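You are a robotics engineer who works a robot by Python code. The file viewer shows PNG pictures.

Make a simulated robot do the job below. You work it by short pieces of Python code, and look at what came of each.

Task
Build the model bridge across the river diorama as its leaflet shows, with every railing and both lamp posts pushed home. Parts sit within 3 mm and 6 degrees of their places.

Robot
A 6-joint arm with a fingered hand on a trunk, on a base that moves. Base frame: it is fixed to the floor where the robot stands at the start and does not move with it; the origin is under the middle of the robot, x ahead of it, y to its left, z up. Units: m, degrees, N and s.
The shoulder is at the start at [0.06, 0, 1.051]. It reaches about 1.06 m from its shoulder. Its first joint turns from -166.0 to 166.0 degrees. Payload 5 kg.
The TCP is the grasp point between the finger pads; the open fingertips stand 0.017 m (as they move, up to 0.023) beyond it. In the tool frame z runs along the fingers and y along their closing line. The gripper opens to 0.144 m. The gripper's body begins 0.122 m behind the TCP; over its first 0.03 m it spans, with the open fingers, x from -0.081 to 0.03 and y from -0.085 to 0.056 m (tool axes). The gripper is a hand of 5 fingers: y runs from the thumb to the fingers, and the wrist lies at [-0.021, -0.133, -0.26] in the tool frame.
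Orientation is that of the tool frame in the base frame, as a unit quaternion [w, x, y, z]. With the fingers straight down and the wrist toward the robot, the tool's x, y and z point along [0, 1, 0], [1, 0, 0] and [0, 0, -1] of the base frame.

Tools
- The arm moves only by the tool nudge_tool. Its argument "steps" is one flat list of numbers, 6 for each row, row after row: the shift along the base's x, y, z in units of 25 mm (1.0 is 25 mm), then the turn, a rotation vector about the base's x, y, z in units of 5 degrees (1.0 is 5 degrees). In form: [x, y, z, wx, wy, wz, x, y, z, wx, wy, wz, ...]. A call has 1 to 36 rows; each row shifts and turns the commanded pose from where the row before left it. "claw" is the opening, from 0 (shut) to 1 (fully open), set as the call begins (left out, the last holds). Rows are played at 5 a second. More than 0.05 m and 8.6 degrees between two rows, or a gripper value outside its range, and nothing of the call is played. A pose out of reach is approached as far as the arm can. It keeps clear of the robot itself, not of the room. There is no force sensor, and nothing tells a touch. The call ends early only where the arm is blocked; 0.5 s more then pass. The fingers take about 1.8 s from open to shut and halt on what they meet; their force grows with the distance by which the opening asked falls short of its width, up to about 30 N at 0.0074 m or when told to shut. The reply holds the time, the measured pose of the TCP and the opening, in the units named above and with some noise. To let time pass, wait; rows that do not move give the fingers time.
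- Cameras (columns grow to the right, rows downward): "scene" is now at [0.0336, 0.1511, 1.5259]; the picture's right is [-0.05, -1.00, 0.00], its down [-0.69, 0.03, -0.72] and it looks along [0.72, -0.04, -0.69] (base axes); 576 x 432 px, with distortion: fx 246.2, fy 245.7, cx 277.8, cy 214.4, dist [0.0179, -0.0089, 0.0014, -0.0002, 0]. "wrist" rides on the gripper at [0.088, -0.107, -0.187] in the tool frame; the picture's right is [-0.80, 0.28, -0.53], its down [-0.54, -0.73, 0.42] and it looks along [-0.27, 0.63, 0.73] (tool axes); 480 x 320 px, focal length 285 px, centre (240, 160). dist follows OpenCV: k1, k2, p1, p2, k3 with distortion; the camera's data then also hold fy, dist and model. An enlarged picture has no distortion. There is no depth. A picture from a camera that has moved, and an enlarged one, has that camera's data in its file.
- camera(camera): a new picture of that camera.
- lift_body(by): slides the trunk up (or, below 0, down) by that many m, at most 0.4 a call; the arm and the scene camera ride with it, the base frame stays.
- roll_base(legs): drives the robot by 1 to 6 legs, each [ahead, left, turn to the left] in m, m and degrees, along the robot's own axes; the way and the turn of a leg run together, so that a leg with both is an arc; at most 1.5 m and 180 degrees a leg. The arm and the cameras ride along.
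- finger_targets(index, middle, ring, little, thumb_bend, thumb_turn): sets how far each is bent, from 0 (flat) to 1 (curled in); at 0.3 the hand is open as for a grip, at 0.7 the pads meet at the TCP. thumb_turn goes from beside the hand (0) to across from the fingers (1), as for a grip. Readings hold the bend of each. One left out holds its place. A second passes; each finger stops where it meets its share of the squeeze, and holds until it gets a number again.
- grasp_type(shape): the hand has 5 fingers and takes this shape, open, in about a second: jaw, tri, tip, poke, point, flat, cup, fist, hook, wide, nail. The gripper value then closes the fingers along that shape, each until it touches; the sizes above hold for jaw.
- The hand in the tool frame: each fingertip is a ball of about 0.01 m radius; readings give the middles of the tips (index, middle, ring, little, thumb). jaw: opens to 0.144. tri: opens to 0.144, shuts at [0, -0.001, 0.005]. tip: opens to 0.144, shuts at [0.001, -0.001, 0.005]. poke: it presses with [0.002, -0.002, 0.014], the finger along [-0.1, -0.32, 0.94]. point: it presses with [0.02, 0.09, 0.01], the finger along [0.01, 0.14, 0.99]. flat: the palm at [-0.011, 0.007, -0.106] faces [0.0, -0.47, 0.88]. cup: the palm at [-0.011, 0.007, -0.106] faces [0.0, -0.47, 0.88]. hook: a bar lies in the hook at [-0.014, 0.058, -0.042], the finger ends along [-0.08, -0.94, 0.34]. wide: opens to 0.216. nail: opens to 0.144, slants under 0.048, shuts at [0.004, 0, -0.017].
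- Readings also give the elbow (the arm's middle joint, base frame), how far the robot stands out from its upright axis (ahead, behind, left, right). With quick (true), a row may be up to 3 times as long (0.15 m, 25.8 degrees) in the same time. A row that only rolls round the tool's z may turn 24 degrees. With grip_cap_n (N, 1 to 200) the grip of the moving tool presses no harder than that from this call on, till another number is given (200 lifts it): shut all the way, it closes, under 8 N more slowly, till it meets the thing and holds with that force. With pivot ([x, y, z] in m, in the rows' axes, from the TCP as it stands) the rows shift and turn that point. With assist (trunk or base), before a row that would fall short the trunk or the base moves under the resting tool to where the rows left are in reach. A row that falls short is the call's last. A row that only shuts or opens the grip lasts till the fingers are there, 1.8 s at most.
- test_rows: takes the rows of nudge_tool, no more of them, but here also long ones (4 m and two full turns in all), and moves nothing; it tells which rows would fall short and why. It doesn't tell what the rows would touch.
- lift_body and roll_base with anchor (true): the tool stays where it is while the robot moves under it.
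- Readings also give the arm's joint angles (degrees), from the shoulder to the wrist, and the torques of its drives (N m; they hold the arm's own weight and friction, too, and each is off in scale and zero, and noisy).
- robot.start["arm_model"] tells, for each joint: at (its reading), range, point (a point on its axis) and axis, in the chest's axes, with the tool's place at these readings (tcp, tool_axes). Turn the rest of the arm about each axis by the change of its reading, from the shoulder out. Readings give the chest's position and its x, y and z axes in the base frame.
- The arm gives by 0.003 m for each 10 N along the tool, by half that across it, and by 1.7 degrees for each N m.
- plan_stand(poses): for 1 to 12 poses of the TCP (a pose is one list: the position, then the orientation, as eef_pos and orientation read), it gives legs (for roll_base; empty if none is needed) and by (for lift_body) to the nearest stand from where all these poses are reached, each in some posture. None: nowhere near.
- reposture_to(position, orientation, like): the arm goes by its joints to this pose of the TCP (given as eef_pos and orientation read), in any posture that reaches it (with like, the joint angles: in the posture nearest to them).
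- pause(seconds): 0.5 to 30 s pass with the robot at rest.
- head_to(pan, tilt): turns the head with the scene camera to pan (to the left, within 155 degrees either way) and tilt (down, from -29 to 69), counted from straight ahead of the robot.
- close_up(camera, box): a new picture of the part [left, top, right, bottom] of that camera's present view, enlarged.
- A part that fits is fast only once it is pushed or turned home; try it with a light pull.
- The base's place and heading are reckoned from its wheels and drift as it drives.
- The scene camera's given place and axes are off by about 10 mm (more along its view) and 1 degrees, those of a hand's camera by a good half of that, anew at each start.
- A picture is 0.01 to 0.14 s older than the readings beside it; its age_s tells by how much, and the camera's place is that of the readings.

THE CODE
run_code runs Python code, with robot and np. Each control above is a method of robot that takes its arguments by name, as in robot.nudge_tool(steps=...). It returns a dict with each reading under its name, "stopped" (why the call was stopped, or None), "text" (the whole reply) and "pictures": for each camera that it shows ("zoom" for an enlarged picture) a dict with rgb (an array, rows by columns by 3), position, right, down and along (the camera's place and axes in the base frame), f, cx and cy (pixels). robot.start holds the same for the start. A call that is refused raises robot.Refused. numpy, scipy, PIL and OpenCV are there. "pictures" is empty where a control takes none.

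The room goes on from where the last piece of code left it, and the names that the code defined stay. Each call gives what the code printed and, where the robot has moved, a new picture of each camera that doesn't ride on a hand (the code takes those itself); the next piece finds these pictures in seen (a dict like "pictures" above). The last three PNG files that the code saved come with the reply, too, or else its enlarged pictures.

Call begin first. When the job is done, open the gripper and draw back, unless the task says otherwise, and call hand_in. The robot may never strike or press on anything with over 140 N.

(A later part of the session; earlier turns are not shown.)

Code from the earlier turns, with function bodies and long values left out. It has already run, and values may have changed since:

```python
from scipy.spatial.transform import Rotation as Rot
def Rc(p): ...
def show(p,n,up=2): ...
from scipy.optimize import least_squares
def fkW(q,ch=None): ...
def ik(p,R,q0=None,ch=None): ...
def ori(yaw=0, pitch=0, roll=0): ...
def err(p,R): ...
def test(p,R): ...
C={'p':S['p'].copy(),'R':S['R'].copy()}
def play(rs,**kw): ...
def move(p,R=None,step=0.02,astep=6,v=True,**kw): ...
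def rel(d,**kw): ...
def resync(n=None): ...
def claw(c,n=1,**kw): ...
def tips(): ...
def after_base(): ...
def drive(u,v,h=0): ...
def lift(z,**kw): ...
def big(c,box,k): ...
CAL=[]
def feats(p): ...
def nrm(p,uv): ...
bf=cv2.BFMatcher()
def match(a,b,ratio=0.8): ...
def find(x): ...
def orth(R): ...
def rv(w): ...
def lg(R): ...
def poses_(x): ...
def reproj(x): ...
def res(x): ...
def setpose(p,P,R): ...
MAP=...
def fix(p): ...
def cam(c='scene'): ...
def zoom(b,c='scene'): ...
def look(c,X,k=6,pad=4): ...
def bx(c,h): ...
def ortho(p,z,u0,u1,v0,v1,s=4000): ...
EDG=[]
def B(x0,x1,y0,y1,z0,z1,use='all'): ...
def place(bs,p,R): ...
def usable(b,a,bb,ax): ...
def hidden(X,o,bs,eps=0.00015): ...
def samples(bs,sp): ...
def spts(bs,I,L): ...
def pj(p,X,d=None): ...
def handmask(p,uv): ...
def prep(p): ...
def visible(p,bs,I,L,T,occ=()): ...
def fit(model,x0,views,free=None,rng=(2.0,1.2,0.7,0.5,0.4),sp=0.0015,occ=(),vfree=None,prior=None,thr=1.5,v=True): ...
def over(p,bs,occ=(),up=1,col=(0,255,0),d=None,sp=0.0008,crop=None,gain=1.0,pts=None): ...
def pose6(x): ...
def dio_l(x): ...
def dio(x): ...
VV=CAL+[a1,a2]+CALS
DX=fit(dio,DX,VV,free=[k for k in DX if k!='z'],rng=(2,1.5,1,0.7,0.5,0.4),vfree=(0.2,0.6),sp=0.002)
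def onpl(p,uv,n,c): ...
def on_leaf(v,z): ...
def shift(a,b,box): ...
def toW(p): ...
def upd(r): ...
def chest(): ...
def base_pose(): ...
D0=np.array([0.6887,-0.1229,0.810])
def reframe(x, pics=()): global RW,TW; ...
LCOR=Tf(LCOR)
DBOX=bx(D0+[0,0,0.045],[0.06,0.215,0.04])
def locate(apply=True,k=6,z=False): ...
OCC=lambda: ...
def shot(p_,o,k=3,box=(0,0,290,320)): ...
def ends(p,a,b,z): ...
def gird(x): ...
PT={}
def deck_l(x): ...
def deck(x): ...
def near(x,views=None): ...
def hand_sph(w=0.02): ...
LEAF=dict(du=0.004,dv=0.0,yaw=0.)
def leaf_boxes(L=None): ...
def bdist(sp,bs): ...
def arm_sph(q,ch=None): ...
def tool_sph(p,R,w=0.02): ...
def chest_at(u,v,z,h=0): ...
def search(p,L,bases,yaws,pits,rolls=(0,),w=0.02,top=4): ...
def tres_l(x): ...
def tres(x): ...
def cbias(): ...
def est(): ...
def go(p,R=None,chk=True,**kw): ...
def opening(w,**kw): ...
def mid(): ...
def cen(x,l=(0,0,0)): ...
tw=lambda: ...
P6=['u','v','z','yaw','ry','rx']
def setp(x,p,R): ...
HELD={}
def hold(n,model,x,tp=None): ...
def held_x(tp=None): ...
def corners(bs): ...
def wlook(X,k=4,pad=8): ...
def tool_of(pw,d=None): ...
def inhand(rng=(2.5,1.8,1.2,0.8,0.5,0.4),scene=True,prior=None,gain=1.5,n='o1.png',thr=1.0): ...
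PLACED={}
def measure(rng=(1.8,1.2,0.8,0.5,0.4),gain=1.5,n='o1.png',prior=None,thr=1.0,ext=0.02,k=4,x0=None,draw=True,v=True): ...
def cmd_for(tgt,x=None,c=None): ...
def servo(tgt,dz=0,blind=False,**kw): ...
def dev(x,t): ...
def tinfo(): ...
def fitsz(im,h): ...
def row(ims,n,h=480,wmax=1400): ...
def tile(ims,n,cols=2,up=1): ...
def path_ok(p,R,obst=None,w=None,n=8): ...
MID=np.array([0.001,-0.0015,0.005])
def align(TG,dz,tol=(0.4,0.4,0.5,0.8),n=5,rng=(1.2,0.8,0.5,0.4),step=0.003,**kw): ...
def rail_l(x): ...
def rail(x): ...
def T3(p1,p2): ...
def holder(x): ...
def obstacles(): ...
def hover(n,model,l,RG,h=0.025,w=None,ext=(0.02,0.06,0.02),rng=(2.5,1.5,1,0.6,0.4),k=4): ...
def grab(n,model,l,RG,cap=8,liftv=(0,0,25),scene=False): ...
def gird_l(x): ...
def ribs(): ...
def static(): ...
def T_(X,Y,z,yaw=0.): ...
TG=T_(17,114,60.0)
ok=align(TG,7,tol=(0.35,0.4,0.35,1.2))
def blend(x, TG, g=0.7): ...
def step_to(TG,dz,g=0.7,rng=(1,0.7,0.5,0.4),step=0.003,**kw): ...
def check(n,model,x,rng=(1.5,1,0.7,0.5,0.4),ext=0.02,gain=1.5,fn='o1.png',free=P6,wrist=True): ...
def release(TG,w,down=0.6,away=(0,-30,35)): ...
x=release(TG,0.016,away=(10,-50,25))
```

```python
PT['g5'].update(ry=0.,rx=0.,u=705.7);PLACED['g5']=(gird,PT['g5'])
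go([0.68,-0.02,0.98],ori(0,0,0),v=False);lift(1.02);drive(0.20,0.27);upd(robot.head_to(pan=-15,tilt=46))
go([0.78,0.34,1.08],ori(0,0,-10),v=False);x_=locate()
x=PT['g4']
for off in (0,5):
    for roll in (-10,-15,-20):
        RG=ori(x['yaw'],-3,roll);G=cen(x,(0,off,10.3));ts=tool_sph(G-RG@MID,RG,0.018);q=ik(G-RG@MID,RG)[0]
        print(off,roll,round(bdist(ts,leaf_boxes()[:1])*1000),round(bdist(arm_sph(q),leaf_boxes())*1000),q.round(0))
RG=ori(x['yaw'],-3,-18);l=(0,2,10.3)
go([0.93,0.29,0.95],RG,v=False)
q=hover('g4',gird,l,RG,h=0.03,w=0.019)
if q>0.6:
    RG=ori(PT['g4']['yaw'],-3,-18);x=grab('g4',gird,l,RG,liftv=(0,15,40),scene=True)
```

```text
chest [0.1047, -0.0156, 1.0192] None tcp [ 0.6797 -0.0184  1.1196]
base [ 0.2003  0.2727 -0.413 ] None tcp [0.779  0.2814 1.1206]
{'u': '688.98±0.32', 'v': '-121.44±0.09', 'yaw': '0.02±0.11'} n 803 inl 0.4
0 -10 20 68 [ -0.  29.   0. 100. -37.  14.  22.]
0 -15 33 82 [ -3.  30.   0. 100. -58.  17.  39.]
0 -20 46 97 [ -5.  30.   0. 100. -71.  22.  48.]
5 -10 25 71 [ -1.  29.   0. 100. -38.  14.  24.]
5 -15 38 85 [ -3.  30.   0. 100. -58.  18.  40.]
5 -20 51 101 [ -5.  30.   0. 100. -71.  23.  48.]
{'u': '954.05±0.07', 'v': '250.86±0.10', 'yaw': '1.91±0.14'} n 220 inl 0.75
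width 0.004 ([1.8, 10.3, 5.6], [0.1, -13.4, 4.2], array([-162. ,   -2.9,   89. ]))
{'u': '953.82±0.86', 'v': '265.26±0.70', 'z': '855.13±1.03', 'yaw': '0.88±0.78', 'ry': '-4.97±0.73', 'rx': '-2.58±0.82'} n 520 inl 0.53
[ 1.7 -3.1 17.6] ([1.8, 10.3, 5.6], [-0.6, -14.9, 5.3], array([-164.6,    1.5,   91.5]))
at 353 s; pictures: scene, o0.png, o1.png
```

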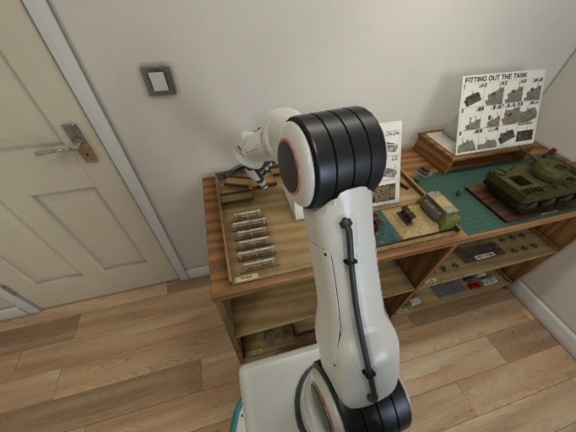

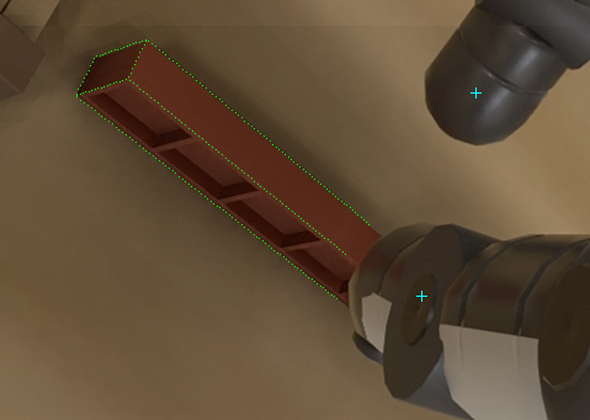

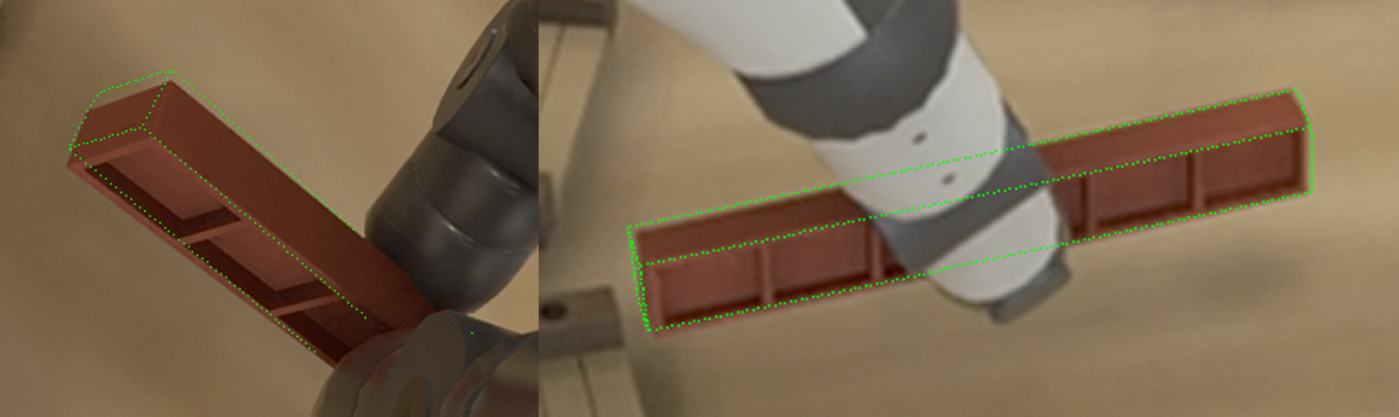

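```python
RNG=np.random.default_rng(0)
def mfit(model,x,vs,sig,n=8,good=0.85,**kw):
    best=None;kw['v']=False
    for i in range(n):
        x0=dict(x) if i==0 else dict(x,**{k:x.get(k,0)+RNG.normal()*s for k,s in sig.items()})
        y=fit(model,x0,vs,**kw)
        if best is None or fit.q>best[0]: best=(fit.q,y,fit.DV.copy())
        if fit.q>good: break
    fit.q,fit.DV=best[0],best[2];return best[1]
def inhand(rng=(2.5,1.8,1.2,0.8,0.5,0.4),scene=True,prior=None,gain=1.5,n='o1.png',thr=1.0,sig=None):
    m=HELD['model'];pw=wlook(corners(m(held_x())),pad=12);tp=tool_of(pw);x=held_x(tp);vs=[pw]
    if scene: vs.append(look('scene',corners(m(x))))
    for p in vs: prep(p)
    x=mfit(m,x,vs,sig or dict(u=1.3,v=1.3,z=1,yaw=3,rx=2,ry=2),n=14,good=0.82,free=P6,rng=rng,vfree=(0.3,1),thr=thr,prior=prior or dict(u=2,v=2,z=1.5,yaw=4,rx=4,ry=4),sp=0.001)
    print('inhand',{k:round(x[k],1) for k in P6},'q',round(fit.q,2))
    hold(HELD['n'],m,x,tool_of(pw,fit.DV[0]));inhand.vs=vs
    row([over(p,m(x),gain=gain,d=d,crop=40,up=1 if i==0 else 2) for i,(p,d) in enumerate(zip(vs,fit.DV))],n,360,1100);return x
x=inhand()
go([0.90,0.30,0.97],RG,v=False);go([0.76,0.27,1.10],ori(0,0,-18),v=False)
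drive(0.10,-0.22);lift(0.88);upd(robot.head_to(pan=-12,tilt=40))
go([0.69,-0.23,0.96],ori(0,0,-18));x_=locate()
x=inhand();print(tinfo())
```

```text
inhand {'u': 954.9, 'v': 265.7, 'z': 854.6, 'yaw': 4.5, 'ry': -6.5, 'rx': -0.2} q 0.74
base [ 0.1032 -0.2253 -0.4675] None tcp [ 0.6615 -0.2259  1.1001]
chest [0.1449, -0.2081, 0.8809] None tcp [ 0.6629 -0.2273  0.9604]
at [ 0.6878 -0.2284  0.9606] err [ 2.2 -1.6 -0.6] [-0.2 -0.3  0. ] w 0.003 q [-8.7, -8.5, 0.0, 106.9, -41.1, 56.7, -1.3]
{'u': '689.33±0.12', 'v': '-127.52±0.05', 'yaw': '-0.19±0.04'} n 850 inl 0.83
inhand {'u': 685.2, 'v': -226.5, 'z': 943.4, 'yaw': 6.8, 'ry': -0.8, 'rx': 1.2} q 0.73
([1.9, 10.4, 5.9], [-1.6, -14.9, 4.9], array([-161.1,    3.1,   84. ]))
at 364 s; pictures: scene, o1.png
```

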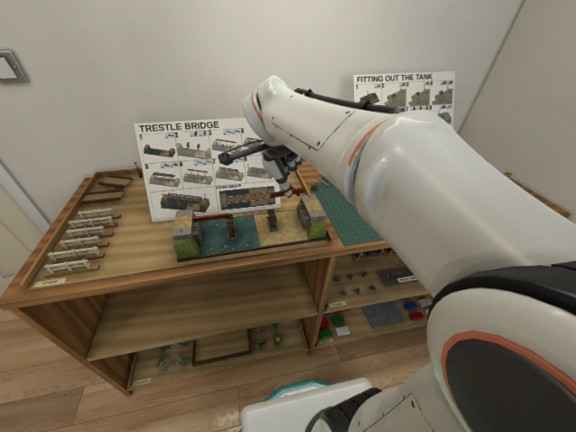

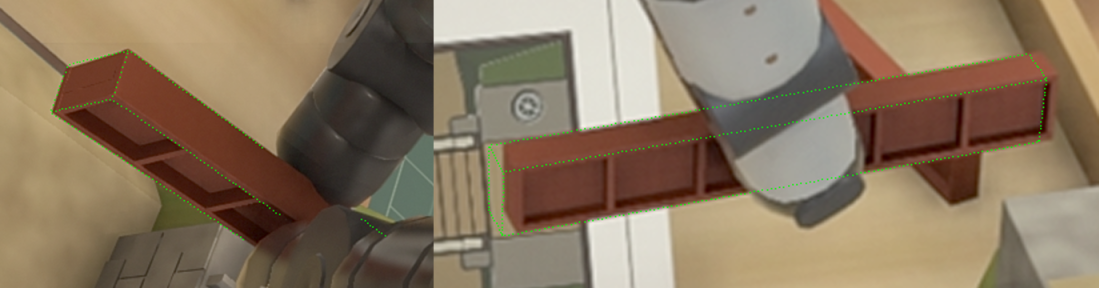

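```python
def samples(bs,sp):
    I=[];L=[];T=[]
    for i,b in enumerate(bs):
        for a,bb,ax in EDG:
            if not usable(b,a,bb,ax): continue
            n=int(2*b['h'][ax]/sp)
            if n>=1: n=max(n,b.get('nmin',0))
            if n<1: continue
            for t in (np.arange(n)+.5)/n: I.append(i);L.append(a+(bb-a)*t);T.append(np.eye(3)[ax])
    return np.array(I),np.array(L),np.array(T)
def gird_l(x): return [dict(B(-x['W']/2,x['W']/2,-x['L']/2,x['L']/2,0,x['H'],'all'),nmin=28)]
x=inhand(sig=dict(u=1.3,v=2.2,z=1.3,yaw=2,rx=2,ry=2))
TG=T_(17,-114,60.0)
servo(dict(TG,v=TG['v']+4),28,blind=True,step=0.01,v=False);x=measure(v=False);print(dev(x,TG),tinfo(),fit.q)
```

```text
inhand {'u': 685.3, 'v': -226.4, 'z': 943.3, 'yaw': 7.0, 'ry': -0.7, 'rx': 1.4} q 0.66
{'u': 2.17, 'v': 0.39, 'z': 24.77, 'yaw': 0.05, 'ry': 1.1, 'rx': -0.53} ([1.9, 10.4, 5.9], [-1.6, -14.9, 4.9], array([-161.4,    1.9,   83.7])) 0.8415040456925273
at 366 s; pictures: scene, o1.png
```

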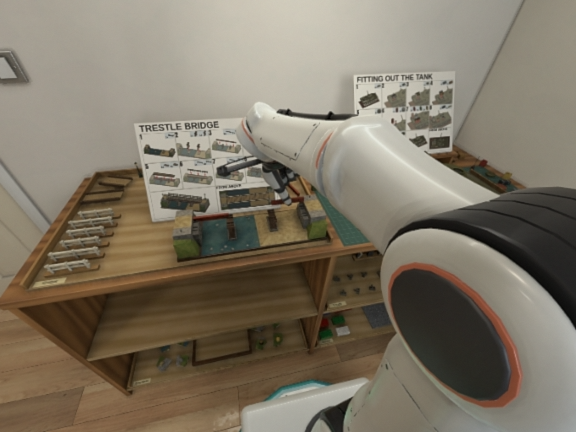

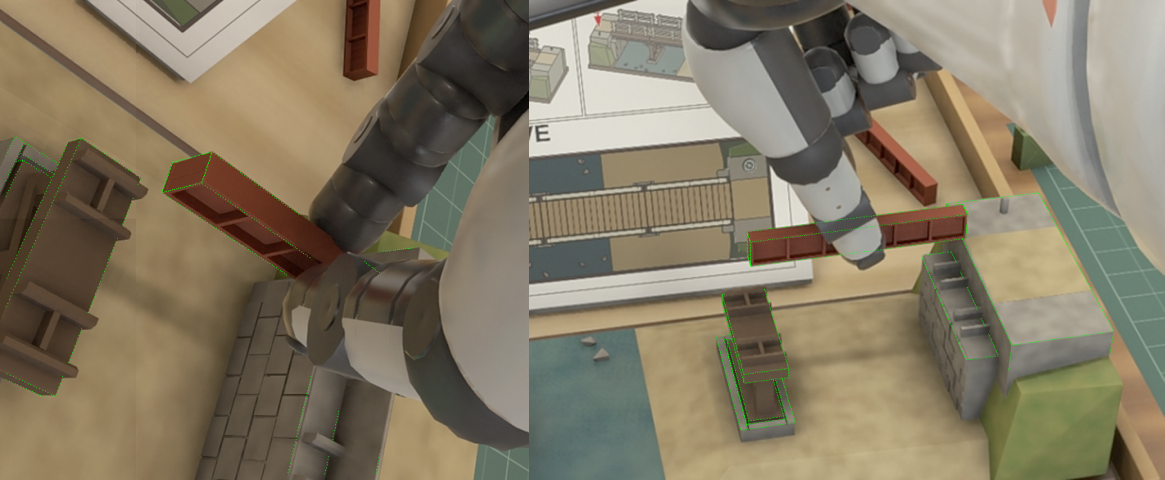

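```python
def seat_girder(TG,side):
    # side: direction away from the abutment wall (0 for the middle span)
    t=dict(TG,v=TG['v']+2*side)
    if side: x=step_to(t,22,g=1,rng=(1.5,1,0.7,0.5,0.4),step=0.004)
    else: x=step_to(t,18,g=1,rng=(1.5,1,0.7,0.5,0.4),step=0.004)
    x=step_to(t,11,g=0.8,rng=(1.5,1,0.7,0.5,0.4),step=0.004)
    x=step_to(TG,7.5,g=1,rng=(1.5,1,0.7,0.5,0.4))
    for i in range(4):
        d=dev(x,TG)
        if abs(d['u'])<0.7 and abs(d['v'])<0.6 and abs(d['yaw'])<0.6 and abs(d['rx'])<1 and abs(d['ry'])<2.5 and fit.q>0.7: break
        x=step_to(TG,7,g=0.7,rng=(1.5,1,0.7,0.5,0.4))
    else: return False
    x=step_to(TG,3.2,g=0.6);x=step_to(TG,0.0,g=0.4);d=dev(x,TG)
    return d['z']<1.2 and abs(d['rx'])<1.2
ok=seat_girder(TG,+1);print(ok)
if ok: x=release(TG,0.016,away=(10,-30,35))
```

```text
22 {'u': -0.11, 'v': 0.46, 'z': 22.42, 'yaw': -0.28, 'ry': -1.27, 'rx': -0.0} ([1.9, 10.4, 5.9], [-1.6, -14.9, 4.9]) 0.85
11 {'u': 0.72, 'v': 0.18, 'z': 11.51, 'yaw': -0.54, 'ry': -0.13, 'rx': -0.2} ([1.9, 10.4, 5.9], [-1.6, -14.9, 4.9]) 0.85
7.5 {'u': -0.52, 'v': -0.04, 'z': 8.14, 'yaw': -2.04, 'ry': 0.86, 'rx': -0.28} ([1.5, 10.1, 5.9], [-1.3, -15.3, 3.8]) 0.87
7 {'u': -0.22, 'v': 0.59, 'z': 6.69, 'yaw': -0.58, 'ry': 0.18, 'rx': 0.34} ([1.5, 10.1, 5.9], [-1.3, -15.3, 3.8]) 0.86
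3.2 {'u': -0.07, 'v': -0.24, 'z': 3.55, 'yaw': -0.33, 'ry': 0.22, 'rx': 0.13} ([1.5, 10.1, 5.9], [-1.3, -15.3, 3.8]) 0.85
0.0 {'u': -0.48, 'v': 0.26, 'z': 1.56, 'yaw': -0.58, 'ry': 0.06, 'rx': -1.0} ([2.2, 10.1, 4.8], [-1.3, -15.3, 3.8]) 0.82
False
at 370 s; pictures: scene, o1.png
```

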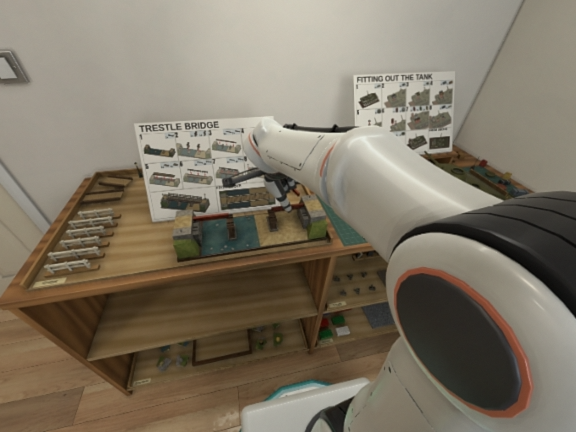

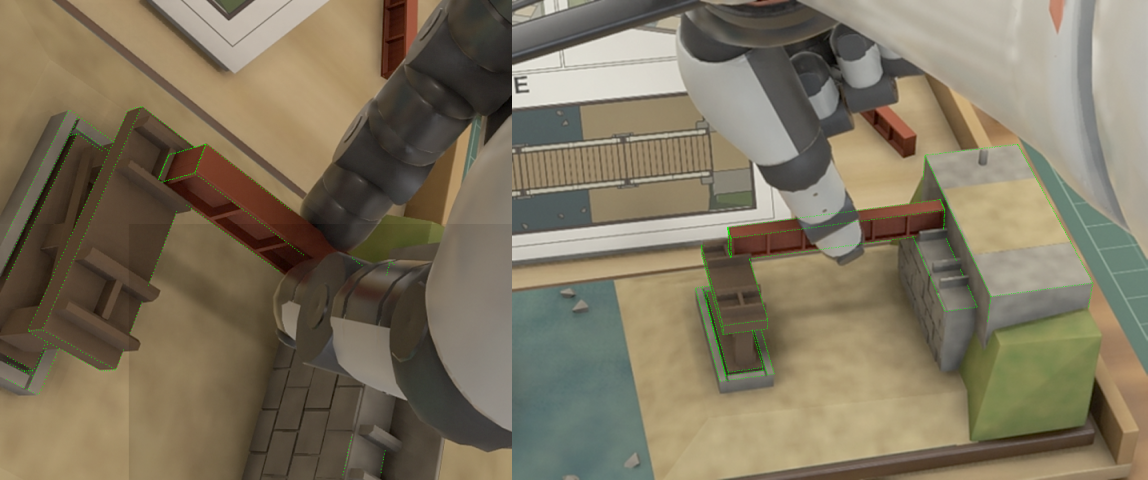

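```python
def settle(TG,n=3,zt=0.8):
    for i in range(n):
        d=dev(measure.x,TG)
        if d['z']<zt and abs(d['rx'])<0.7: return True
        t=dict(TG,rx=d['rx']*0.5,ry=d['ry']*0.5);servo(t,max(0,d['z']-1.2),step=0.002,v=False);x=measure(v=False,rng=(1,0.7,0.5,0.4));print('settle',dev(x,TG),tinfo()[:2],round(fit.q,2))
    d=dev(measure.x,TG);return d['z']<zt and abs(d['rx'])<0.7
ok=settle(TG);print(ok)
if ok: x=release(TG,0.016,down=0.3,away=(10,-30,35))
```

```text
settle {'u': -1.04, 'v': 0.49, 'z': 2.25, 'yaw': -1.04, 'ry': 0.8, 'rx': -1.14} ([2.0, 9.7, 6.0], [-1.1, -13.9, 4.5]) 0.82
settle {'u': -1.16, 'v': 0.73, 'z': 2.9, 'yaw': -2.31, 'ry': -0.08, 'rx': -1.4} ([2.0, 9.7, 6.0], [-1.1, -13.9, 4.5]) 0.7
settle {'u': 0.38, 'v': 0.38, 'z': 2.44, 'yaw': -3.19, 'ry': -0.17, 'rx': -1.15} ([2.0, 9.7, 6.0], [-1.1, -13.9, 4.5]) 0.7
False
at 372 s; pictures: scene, o1.png
```

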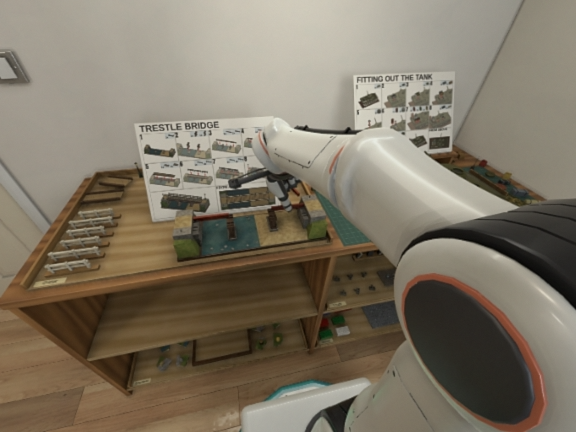

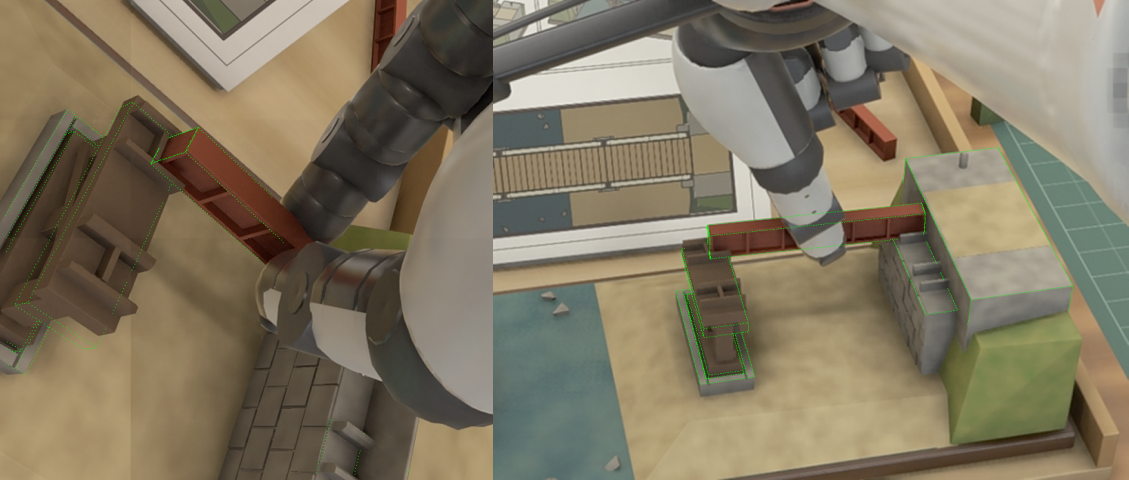

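```python
rel([-2,0,2],step=0.001,v=False);rel([0,1,7],step=0.002,v=False)
x=inhand(n='o0.png')
x=measure(v=False);print(dev(x,TG),tinfo(),fit.q)
z=look('scene',bx([0.70,-0.275,0.875],[0.02,0.02,0.012]),6);h,w=z['rgb'].shape[:2];c=pj(z,np.array([[0.70,-0.275,0.875]]))[0].astype(int)
show(over(z,[],gain=1.4,up=4)[max(0,c[1]*4-300):c[1]*4+300,max(0,c[0]*4-400):c[0]*4+400],'o2.png',1)
```

```text
inhand {'u': 703.5, 'v': -235.8, 'z': 878.7, 'yaw': -2.9, 'ry': 3.2, 'rx': 1.1} q 0.77
{'u': -1.97, 'v': 0.23, 'z': 7.54, 'yaw': -2.72, 'ry': 3.26, 'rx': 1.43} ([1.5, 10.9, 5.7], [-1.1, -13.9, 4.5], array([-161.6,   -4.2,   91.1])) 0.8361633776961909
at 374 s; pictures: scene, o0.png, o1.png, o2.png
```

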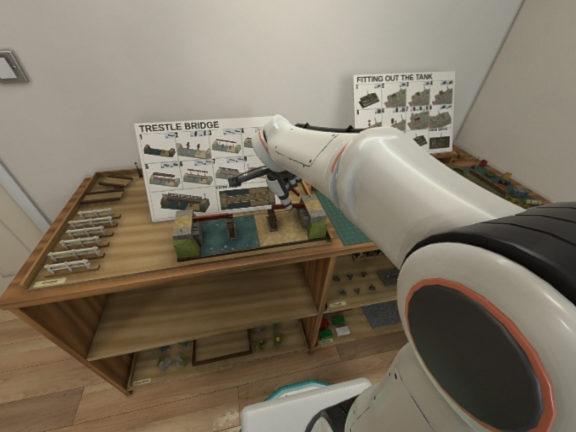

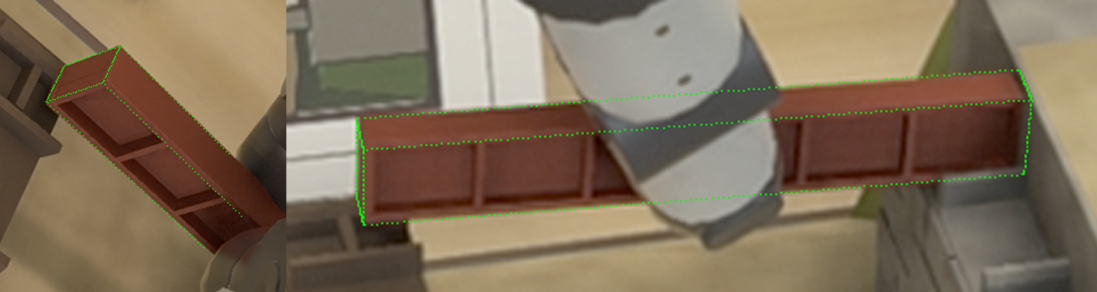

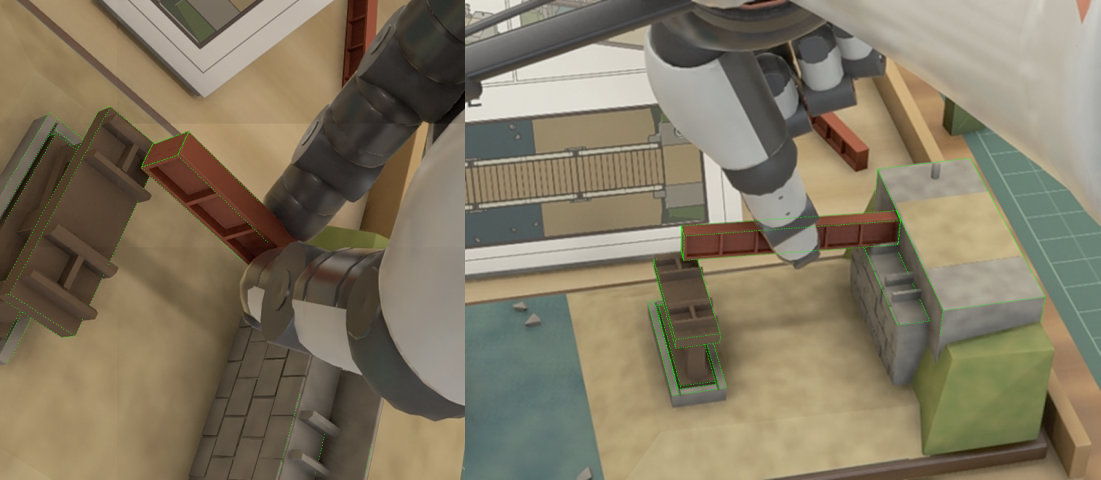

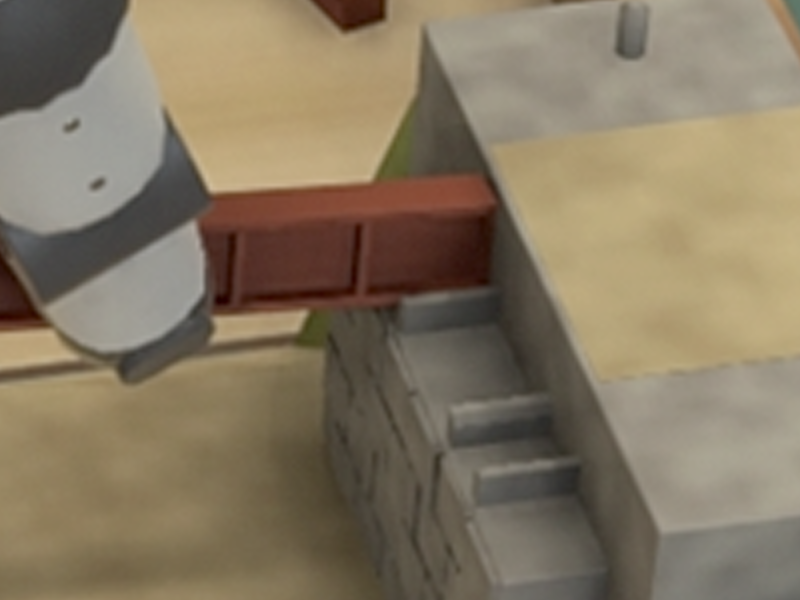

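```python
rel([0,3,15],step=0.004,v=False);rel([0,0,35],step=0.01,v=False)
print(ik(np.array([0.705,-0.237,0.886]),C['R'],ch=chest_at(0.10,-0.22,0.70)))
lift(0.70,anchor=True);upd(robot.head_to(pan=-12,tilt=26));rel([0,0,5],v=False);rel([0,0,-5])
x_=locate(z=True,apply=False);x_=locate();show(over(locate.s,static()),'s.png',1)
x=inhand(sig=dict(u=1.3,v=2.2,z=1.3,yaw=2,rx=2,ry=2))
```

```text
(array([ -5.4437,  -4.8748,   0.    ,  88.5679, -39.2778,  71.049 , -15.3948]), np.float64(1.6180449225469027e-13))
chest [0.1451, -0.208, 0.6995] None tcp [ 0.7078 -0.231   0.9447]
at [ 0.7064 -0.2315  0.9439] err [1.4 0.5 0.8] [-0.  -0.  -0.2] w 0.0022 q [-7.0, -2.0, 0.0, 77.1, -42.5, 81.7, -20.9]
{'u': '688.30±0.18', 'v': '-122.93±0.04', 'yaw': '0.04±0.05', 'z': '810.63±0.09'} n 850 inl 0.89
{'u': '689.18±0.13', 'v': '-122.91±0.05', 'yaw': '0.03±0.05'} n 850 inl 0.79
inhand {'u': 704.6, 'v': -234.7, 'z': 926.0, 'yaw': 2.7, 'ry': -2.9, 'rx': 1.2} q 0.75
at 382 s; pictures: scene, s.png, o1.png
```

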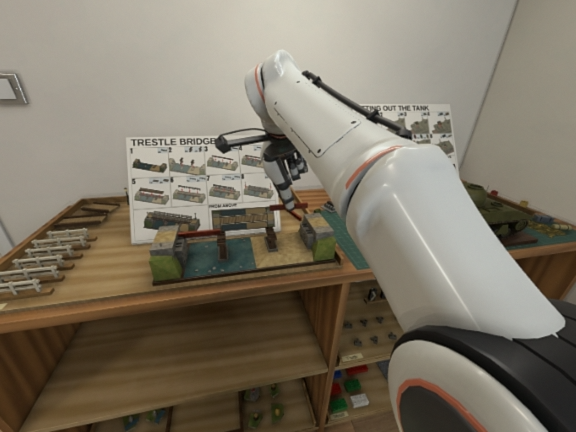

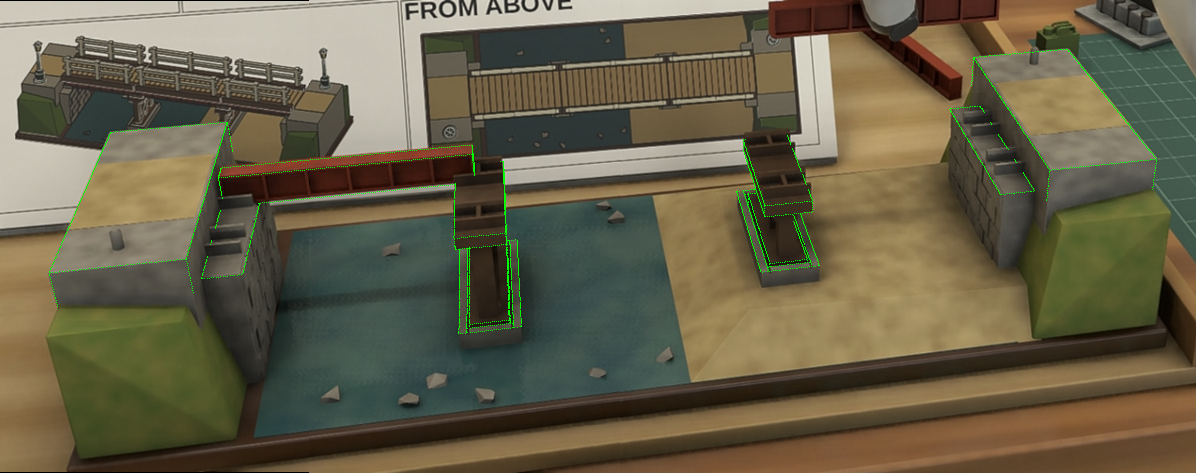

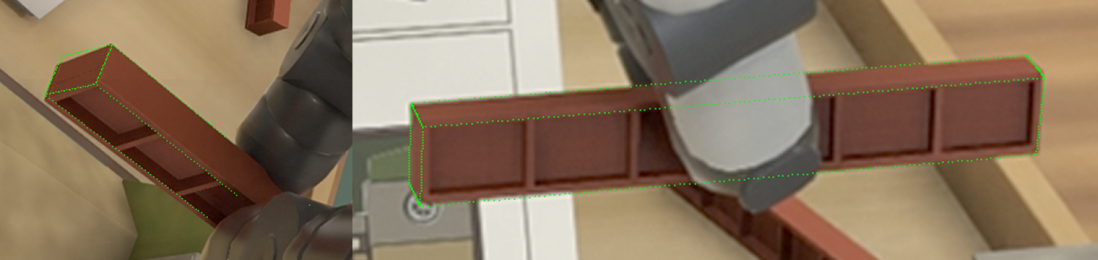

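```python
y=mfit(gird,held_x(tool_of(inhand.vs[0])),inhand.vs,dict(ry=3,H=0.3,u=0.4),n=10,good=0.95,free=P6+['H','L','W'],rng=(1.2,0.8,0.5,0.4),vfree=(0.3,1),thr=1.0,sp=0.001);print({k:round(v,2) for k,v in y.items()},fit.q)
for n in ('g1','g2','g3','g4','g5','g6'): PT[n]['H']=14.
hold('g4',gird,dict(y,H=14.,W=8.,L=100.),tool_of(inhand.vs[0],fit.DV[0]))
servo(dict(TG,v=TG['v']+3),27,blind=True,step=0.008,v=False);x=measure(v=False);print(dev(x,TG),tinfo(),fit.q)
def refit(n,vs,free=('u','v','yaw'),occ=()):
    m,x=PLACED[n];st=dio(DX)+ribs()+[b for k,(mm,y) in PLACED.items() if k!=n for b in mm(y)]
    y=fit(lambda y:st+m(y),x,list(vs),free=list(free),rng=(1.2,0.8,0.5,0.4),vfree=(0.3,0.7),thr=1.0,occ=occ,sp=0.001,prior=dict(u=1,v=1,yaw=1));PLACED[n]=(m,y);PT[n]=y
refit('tA',measure.vs,occ=gird(x))
```

```text
{'u': 704.68, 'v': -234.75, 'z': 925.96, 'yaw': 2.77, 'L': 100.16, 'W': 8.0, 'H': 13.28, 'ry': -2.14, 'rx': 1.32} 0.7553956834532374
{'u': 1.44, 'v': 2.18, 'z': 24.81, 'yaw': 0.72, 'ry': 2.78, 'rx': -0.02} ([1.8, 9.6, 5.9], [-0.7, -14.9, 3.7], array([-161.9,    0.2,   85.8])) 0.8021442495126706
{'u': '688.71±0.13', 'v': '-185.02±0.06', 'yaw': '179.96±0.13'} n 1353 inl 0.92
at 384 s; pictures: scene, o1.png
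```

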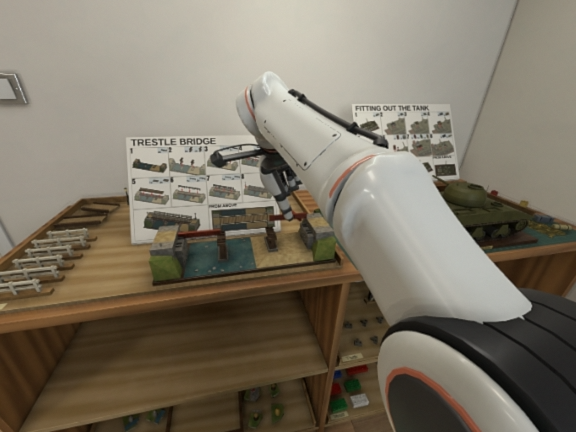

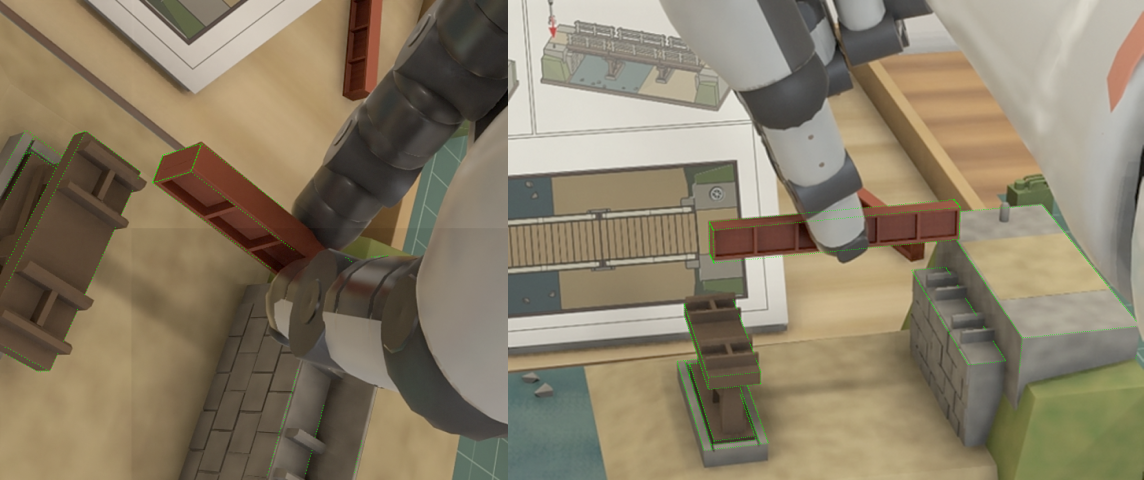

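```python
for n in ('g1','g2','g3','g4','g5','g6'): PT[n]['H']=13.1
HELD['x']['H']=13.1
x=measure(v=False,x0=dict(measure.x,H=13.1,z=measure.x['z']+0.5));print(dev(x,TG),fit.q)
def seat_girder(TG,side):
    t=dict(TG,v=TG['v']+2*side);R1=(1.5,1,0.7,0.5,0.4)
    x=step_to(t,22,g=1,rng=R1,step=0.004)
    x=step_to(t,12,g=0.8,rng=R1,step=0.004)
    x=step_to(TG,8,g=1,rng=R1)
    for i in range(5):
        d=dev(x,TG)
        if abs(d['u'])+abs(d['yaw'])*0.9<0.7 and abs(d['v'])<0.6 and abs(d['rx'])<0.8 and abs(d['ry'])<2.5 and fit.q>0.7: break
        x=step_to(TG,7.3,g=0.7,rng=R1)
    else: return False
    x=step_to(TG,3.0,g=0.5);d=dev(x,TG)
    if d['z']+abs(d['rx'])*0.9>4.3: return False
    x=step_to(TG,0.0,g=0.3);d=dev(x,TG)
    return d['z']+abs(d['rx'])*0.9<1.6
ok=seat_girder(TG,+1);print(ok)
if ok: x=release(TG,0.016,down=0.4,away=(10,-30,35))
```

```text
{'u': 0.5, 'v': 2.55, 'z': 25.95, 'yaw': -0.27, 'ry': 4.91, 'rx': -0.17} 0.842906234658812
22 {'u': -0.02, 'v': 0.57, 'z': 21.29, 'yaw': 0.23, 'ry': 0.1, 'rx': 0.32} ([1.8, 9.6, 5.9], [-0.7, -14.9, 3.7]) 0.84
12 {'u': -0.41, 'v': 0.56, 'z': 12.4, 'yaw': 0.01, 'ry': -0.13, 'rx': -0.43} ([1.8, 9.6, 5.9], [-0.7, -14.9, 3.7]) 0.82
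8 {'u': 0.11, 'v': -0.16, 'z': 8.12, 'yaw': 0.05, 'ry': 0.19, 'rx': 0.17} ([1.8, 9.6, 5.9], [-0.7, -14.9, 3.7]) 0.83
3.0 {'u': -0.56, 'v': -0.01, 'z': 3.06, 'yaw': -1.01, 'ry': 0.39, 'rx': -0.4} ([1.8, 9.6, 5.9], [-0.7, -14.9, 3.7]) 0.81
0.0 {'u': -0.74, 'v': -0.47, 'z': 1.81, 'yaw': -0.96, 'ry': 2.6, 'rx': -0.56} ([1.8, 9.6, 5.9], [-0.7, -14.9, 3.7]) 0.8
False
at 388 s; pictures: scene, o1.png
```

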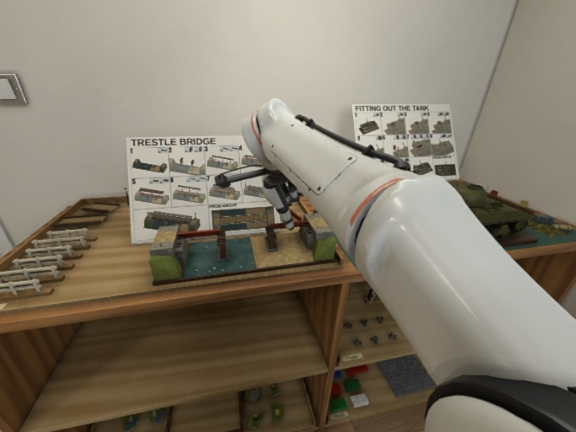

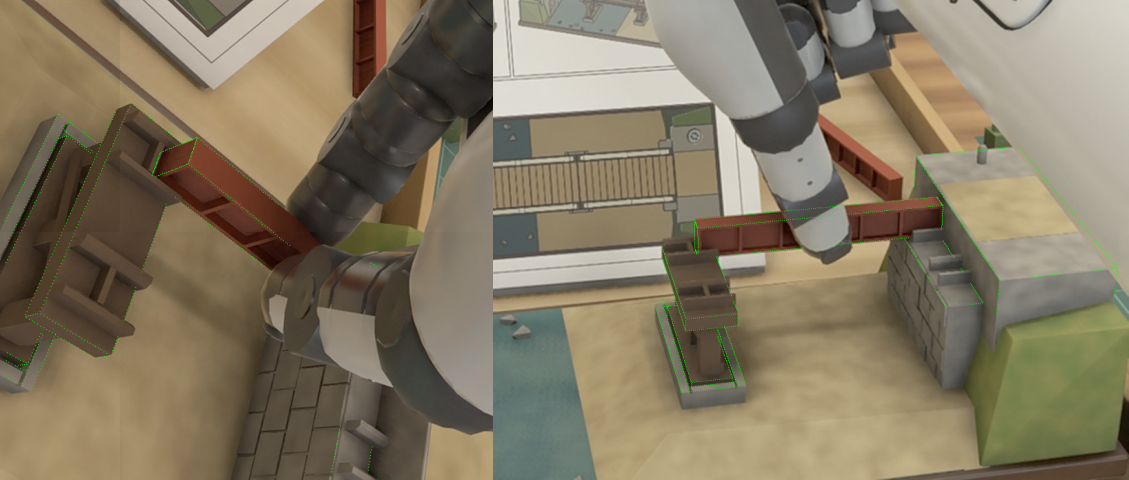

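```python
def patch(p,X,half=(50,40),up=6,bs=(),gain=1.4,pts=None,sp=0.0005):
    c=pj(p,np.array([X],float))[0].round().astype(int);x0,y0=max(0,c[0]-half[0]),max(0,c[1]-half[1]);q={k:v for k,v in p.items() if k not in('g','kp','des')}
    q['rgb']=np.ascontiguousarray(p['rgb'][y0:c[1]+half[1],x0:c[0]+half[0]]);q['cx']=p['cx']-x0;q['cy']=p['cy']-y0
    return over(q,list(bs),up=up,gain=gain,pts=pts,sp=sp)
def rib_m(x):
    bs=[]
    for s in(-1,1):
        for X in(-x['Xs'],x['Xs']):
            for k in(-1,1): bs.append(B(x['du']+X+k*x['a'],x['du']+X+k*x['b'],s*x['Y0'],s*165.1,59.8,59.8+x['h'],'all'))
    return dio(DX)+place(bs,D0,np.eye(3))
rb=fit(rib_m,dict(Xs=17,a=4.6,b=6.7,h=4.5,Y0=151,du=0.),[VV[15],VV[16],CAL[0],CAL[1],CAL[6],CAL[8],locate.s],rng=(1,0.7,0.5,0.3),vfree=(0.3,1),sp=0.0005,thr=1.0)
ps=measure.vs[1];E=[0.705,-0.28,0.874]
row([patch(ps,E,bs=[]),patch(VV[16],[0.7,-0.281,0.872],(70,70),4,bs=rib_m(rb)[14:]),patch(CAL[0],[0.69,-0.281,0.872],(50,70),4)],'o1.png',560,1600)
```

```text
{'Xs': '17.02±0.02', 'a': '4.39±0.02', 'b': '6.88±0.03', 'h': '3.98±0.07', 'Y0': '151.02±0.05', 'du': '0.07±0.02'} n 17796 inl 0.83
at 388 s; pictures: o1.png
```

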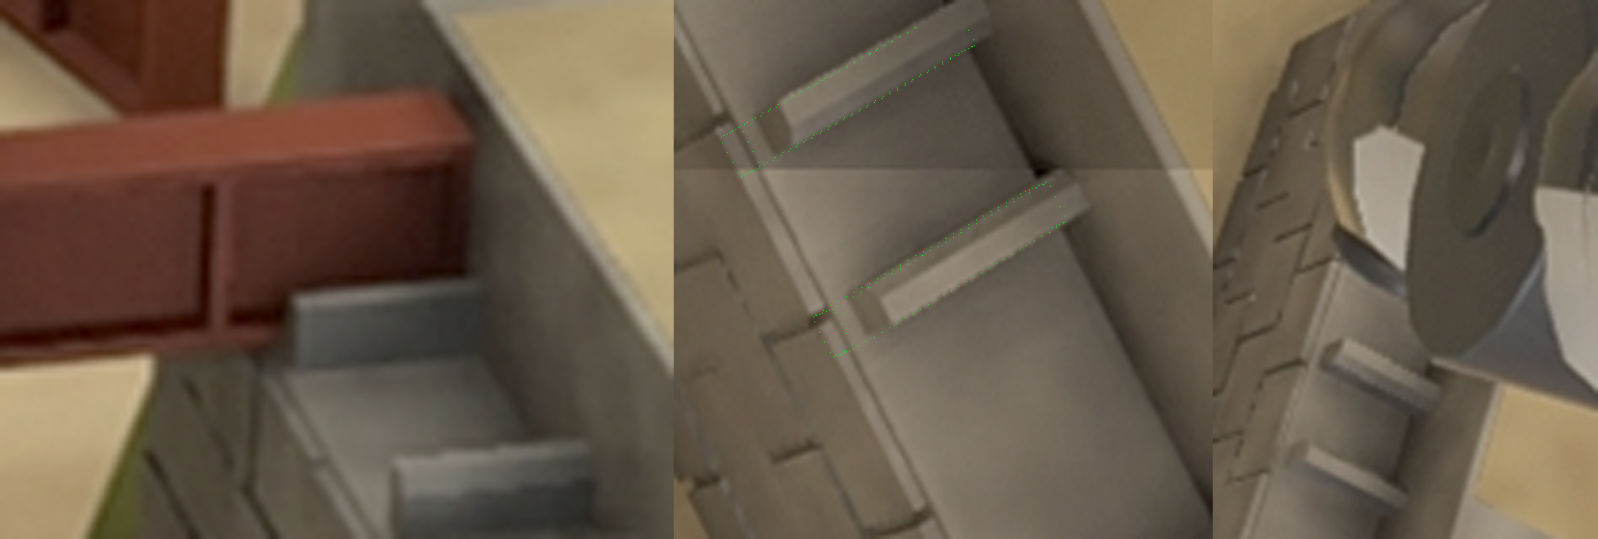

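```python
def ribs():
    bs=[]
    for s in(-1,1):
        for X in(-17,17):
            for k in(-1,1): bs.append(B(X+k*4.6,X+k*6.9,s*152.5,s*165,59.8,64.8,'none'))
    return place(bs,D0,np.eye(3))
x=release(TG,0.016,down=0.3,away=(10,-45,40))
row([over(check.vs[0],static(),gain=1.4),patch(check.vs[1],E,bs=[]),patch(check.vs[1],[0.705,-0.19,0.874],bs=[])],'o1.png',480,1600)
```

```text
([0.7, 18.1, 6.2], [-0.2, -20.7, 4.2])
placed g4 {'u': 0.15, 'v': -0.67, 'z': 1.07, 'yaw': -0.25, 'ry': 0.39, 'rx': -0.28} 0.9
at 393 s; pictures: scene, o1.png
```

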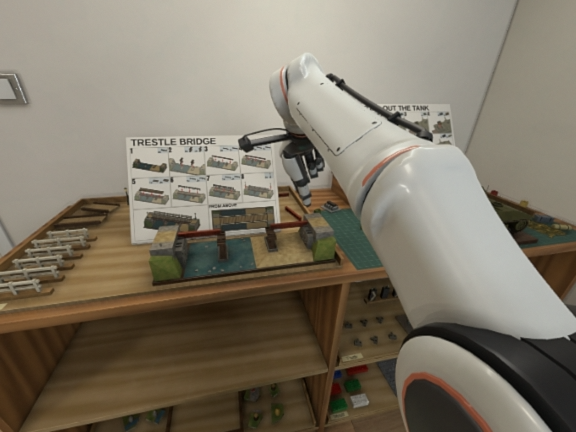

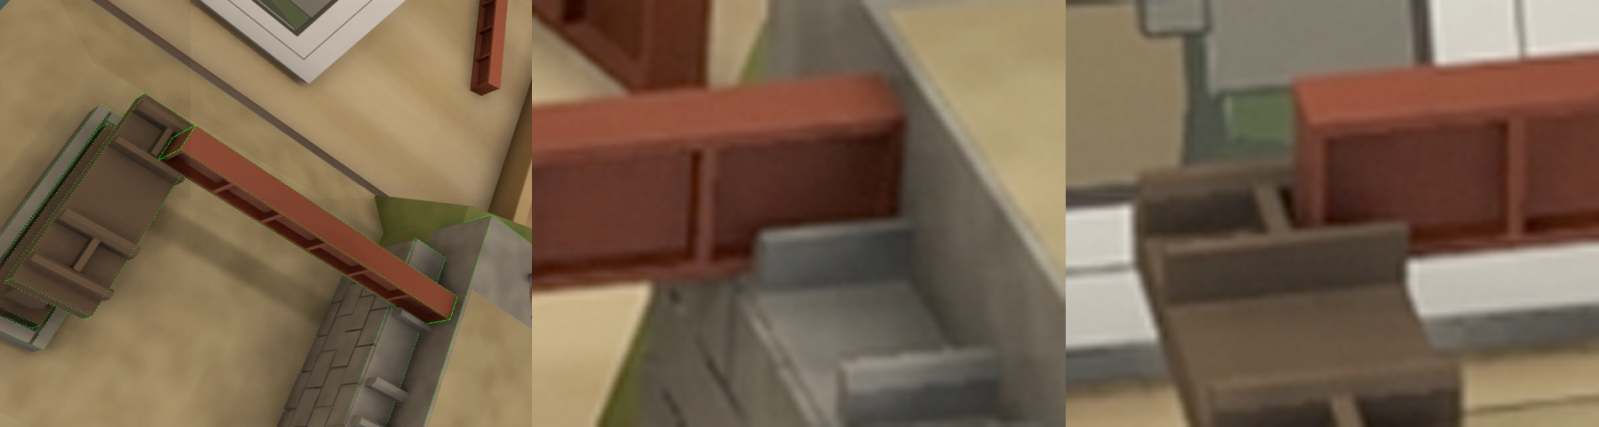

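```python
vs=[]
for p_,o in [([0.72,-0.30,0.96],(0,8,0)),([0.72,-0.17,0.96],(0,8,0)),([0.72,-0.07,0.96],(0,8,0))]:
    go(p_,ori(*o),v=False);vs.append(big('wrist',[20,100,280,320],4))
go([0.70,-0.30,1.0],ori(0,0,0),v=False);vs.append(look('scene',DBOX))
def gtop(x): return place([dict(B(-4,4,-x['L']/2,x['L']/2,0,x['H'],'t'),nmin=15)],*pose6(x))
st=dio(DX)+ribs()+tres(PT['tA'])+tres(PT['tB'])
for n in('g4','g5'):
    y=fit(lambda y:st+gtop(y),dict(PT[n],z=870.,H=13.5,ry=0.),vs,free=['u','v','yaw','rx','H','L'],rng=(1.2,0.8,0.5,0.4),vfree=(0.6,1.2),thr=1.0,sp=0.001)
y=fit(lambda y:st+gtop(dict(PT['g4'],z=870.,H=14.))+place([B(-4,4,-50,50,y['zb'],14,'b')],*pose6(dict(PT['g4'],z=870.,ry=0))),dict(zb=0.5),vs,rng=(1,0.6,0.4),vfree=(0.6,1.2),thr=1.0,sp=0.001)
show(vs[-1],'s.png',1)
```

```text
{'u': '705.89±0.07', 'v': '-237.65±0.09', 'yaw': '-0.05±0.10', 'rx': '0.04±0.17', 'H': '14.24±0.12', 'L': '100.36±0.18'} n 5796 inl 0.85
{'u': '705.20±0.10', 'v': '-9.30±0.07', 'yaw': '-0.25±0.15', 'rx': '-0.05±0.17', 'H': '14.23±0.12', 'L': '100.34±0.14'} n 5872 inl 0.83
{'zb': '0.93±0.13'} n 6037 inl 0.83
at 401 s; pictures: scene, s.png
```

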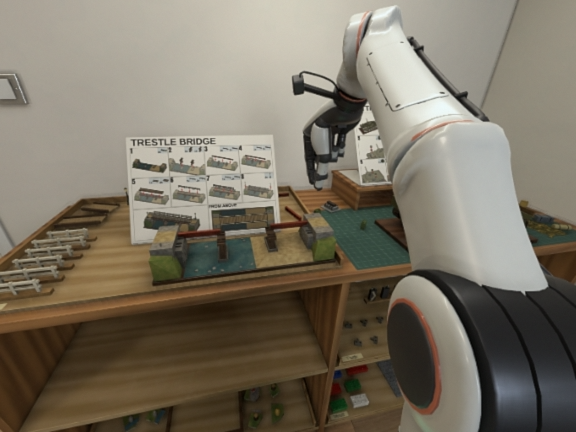

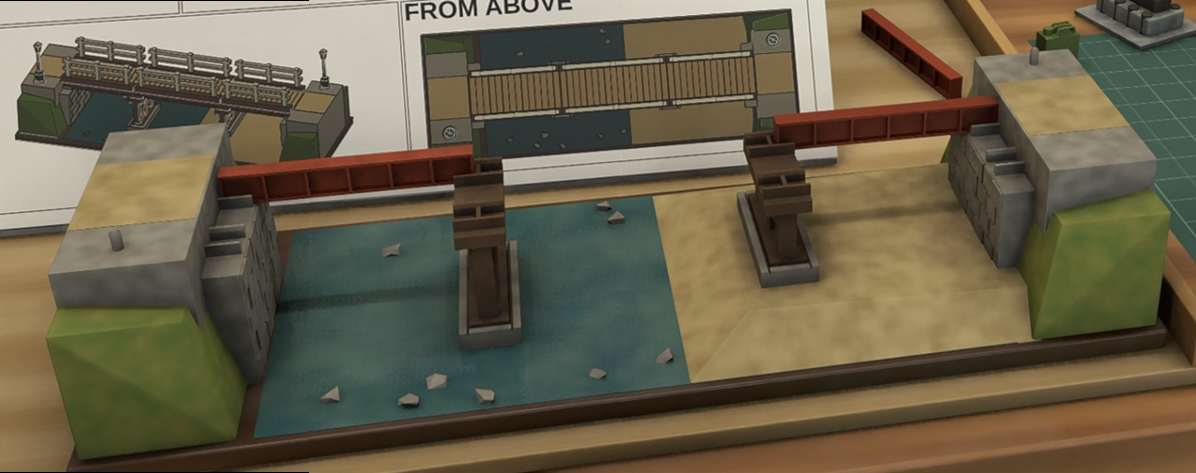

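```python
for n in ('g1','g2','g3','g4','g5','g6'): PT[n]['H']=14.
PT['g4'].update(u=705.8,v=-237.6,yaw=0.,z=870.1,rx=0.,ry=0.);PT['g5'].update(u=705.4,v=-9.2,yaw=0.,z=870.1,rx=0.,ry=0.)
for n in('g4','g5'): PLACED[n]=(gird,PT[n])
def gird_l(x):
    return [dict(B(-4,4,-x['L']/2,x['L']/2,0,x['H'],lambda a,ax:ax!=1 or a[2]>0),nmin=28)]
# leaflet pose from its printed face: features of the calibration map
n_=np.array([-0.866,0,0.5]);ML=np.abs((MAP['X']-LCOR.mean(0))@np.array([-0.8669,0.0015,0.4984]))<0.002;ML&=(MAP['X'][:,1]<0.18)&(MAP['X'][:,1]>-0.235)&(MAP['X'][:,2]>0.82)
LX,LD=MAP['X'][ML],MAP['des'][ML];LP0=np.array([0.8825,-0.026,0.]);print(len(LX))
def leafpose(p=None,v=True):
    if p is None: p=look('scene',corners(leaf_boxes()[:1]),4)
    kp,des=feats(p);m=bf.knnMatch(des,LD,k=8);ids=MAP['id'][ML];mm=[]
    for c in m:
        o=[y for y in c[1:] if ids[y.trainIdx]!=ids[c[0].trainIdx]]
        if not o or c[0].distance<0.75*o[0].distance: mm.append((c[0].queryIdx,c[0].trainIdx))
    mm=np.array(mm);uv=kp[mm[:,0]];X=LX[mm[:,1]]
    def f(y): return (pj(p,(X-LP0)@Rot.from_euler('z',y[2],degrees=True).as_matrix().T+LP0+[y[0]/1000,y[1]/1000,0])-uv).ravel()
    y=np.array([LEAF['du']*1000,LEAF['dv']*1000,LEAF['yaw']])
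    for sc in(30,8,2,0.8): y=least_squares(f,y,loss='cauchy',f_scale=sc).x
    e=np.linalg.norm(f(y).reshape(-1,2),axis=1)
    if v: print('leaflet du,dv,yaw',y.round(2),'inl',(e<2).sum(),'/',len(e))
    if (e<2).sum()>20: LEAF.update(du=y[0]/1000,dv=y[1]/1000,yaw=y[2])
    leafpose.p=p;return y
go([0.66,-0.36,1.02],ori(0,0,0),v=False);leafpose()
row([over(leafpose.p,leaf_boxes())],'o1.png',420)
go([0.62,-0.22,0.98],ori(0,0,0),v=False);lift(1.10);lift(1.17);drive(0.235,-0.05);upd(robot.head_to(pan=-10,tilt=48))
r=upd(robot.grasp_type(shape='tri'));opening(0.04);print(tips())
```

```text
12309
leaflet du,dv,yaw [ 6.06 -0.49 -1.12] inl 551 / 771
Traceback (most recent call last):
  File "code70", line 26, in <module>
    go([0.62,-0.22,0.98],ori(0,0,0),v=False);lift(1.10);lift(1.17);drive(0.235,-0.05);upd(robot.head_to(pan=-10,tilt=48))
                                             ~~~~^^^^^^
  File "code15", line 12, in lift
    r=upd(robot.lift_body(by=float(z-S['r']['chest position'][2]),**kw));after_base();print('chest',r['chest position'],r['stopped'],'tcp',S['p']);return r
          ~~~~~~~~~~~~~~~^^^^^^^^^^^^^^^^^^^^^^^^^^^^^^^^^^^^^^^^^^^^^^
Refused: 0.4004000000000001 is not a number from -0.4 to 0.4
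at 405 s; pictures: scene, o1.png
```

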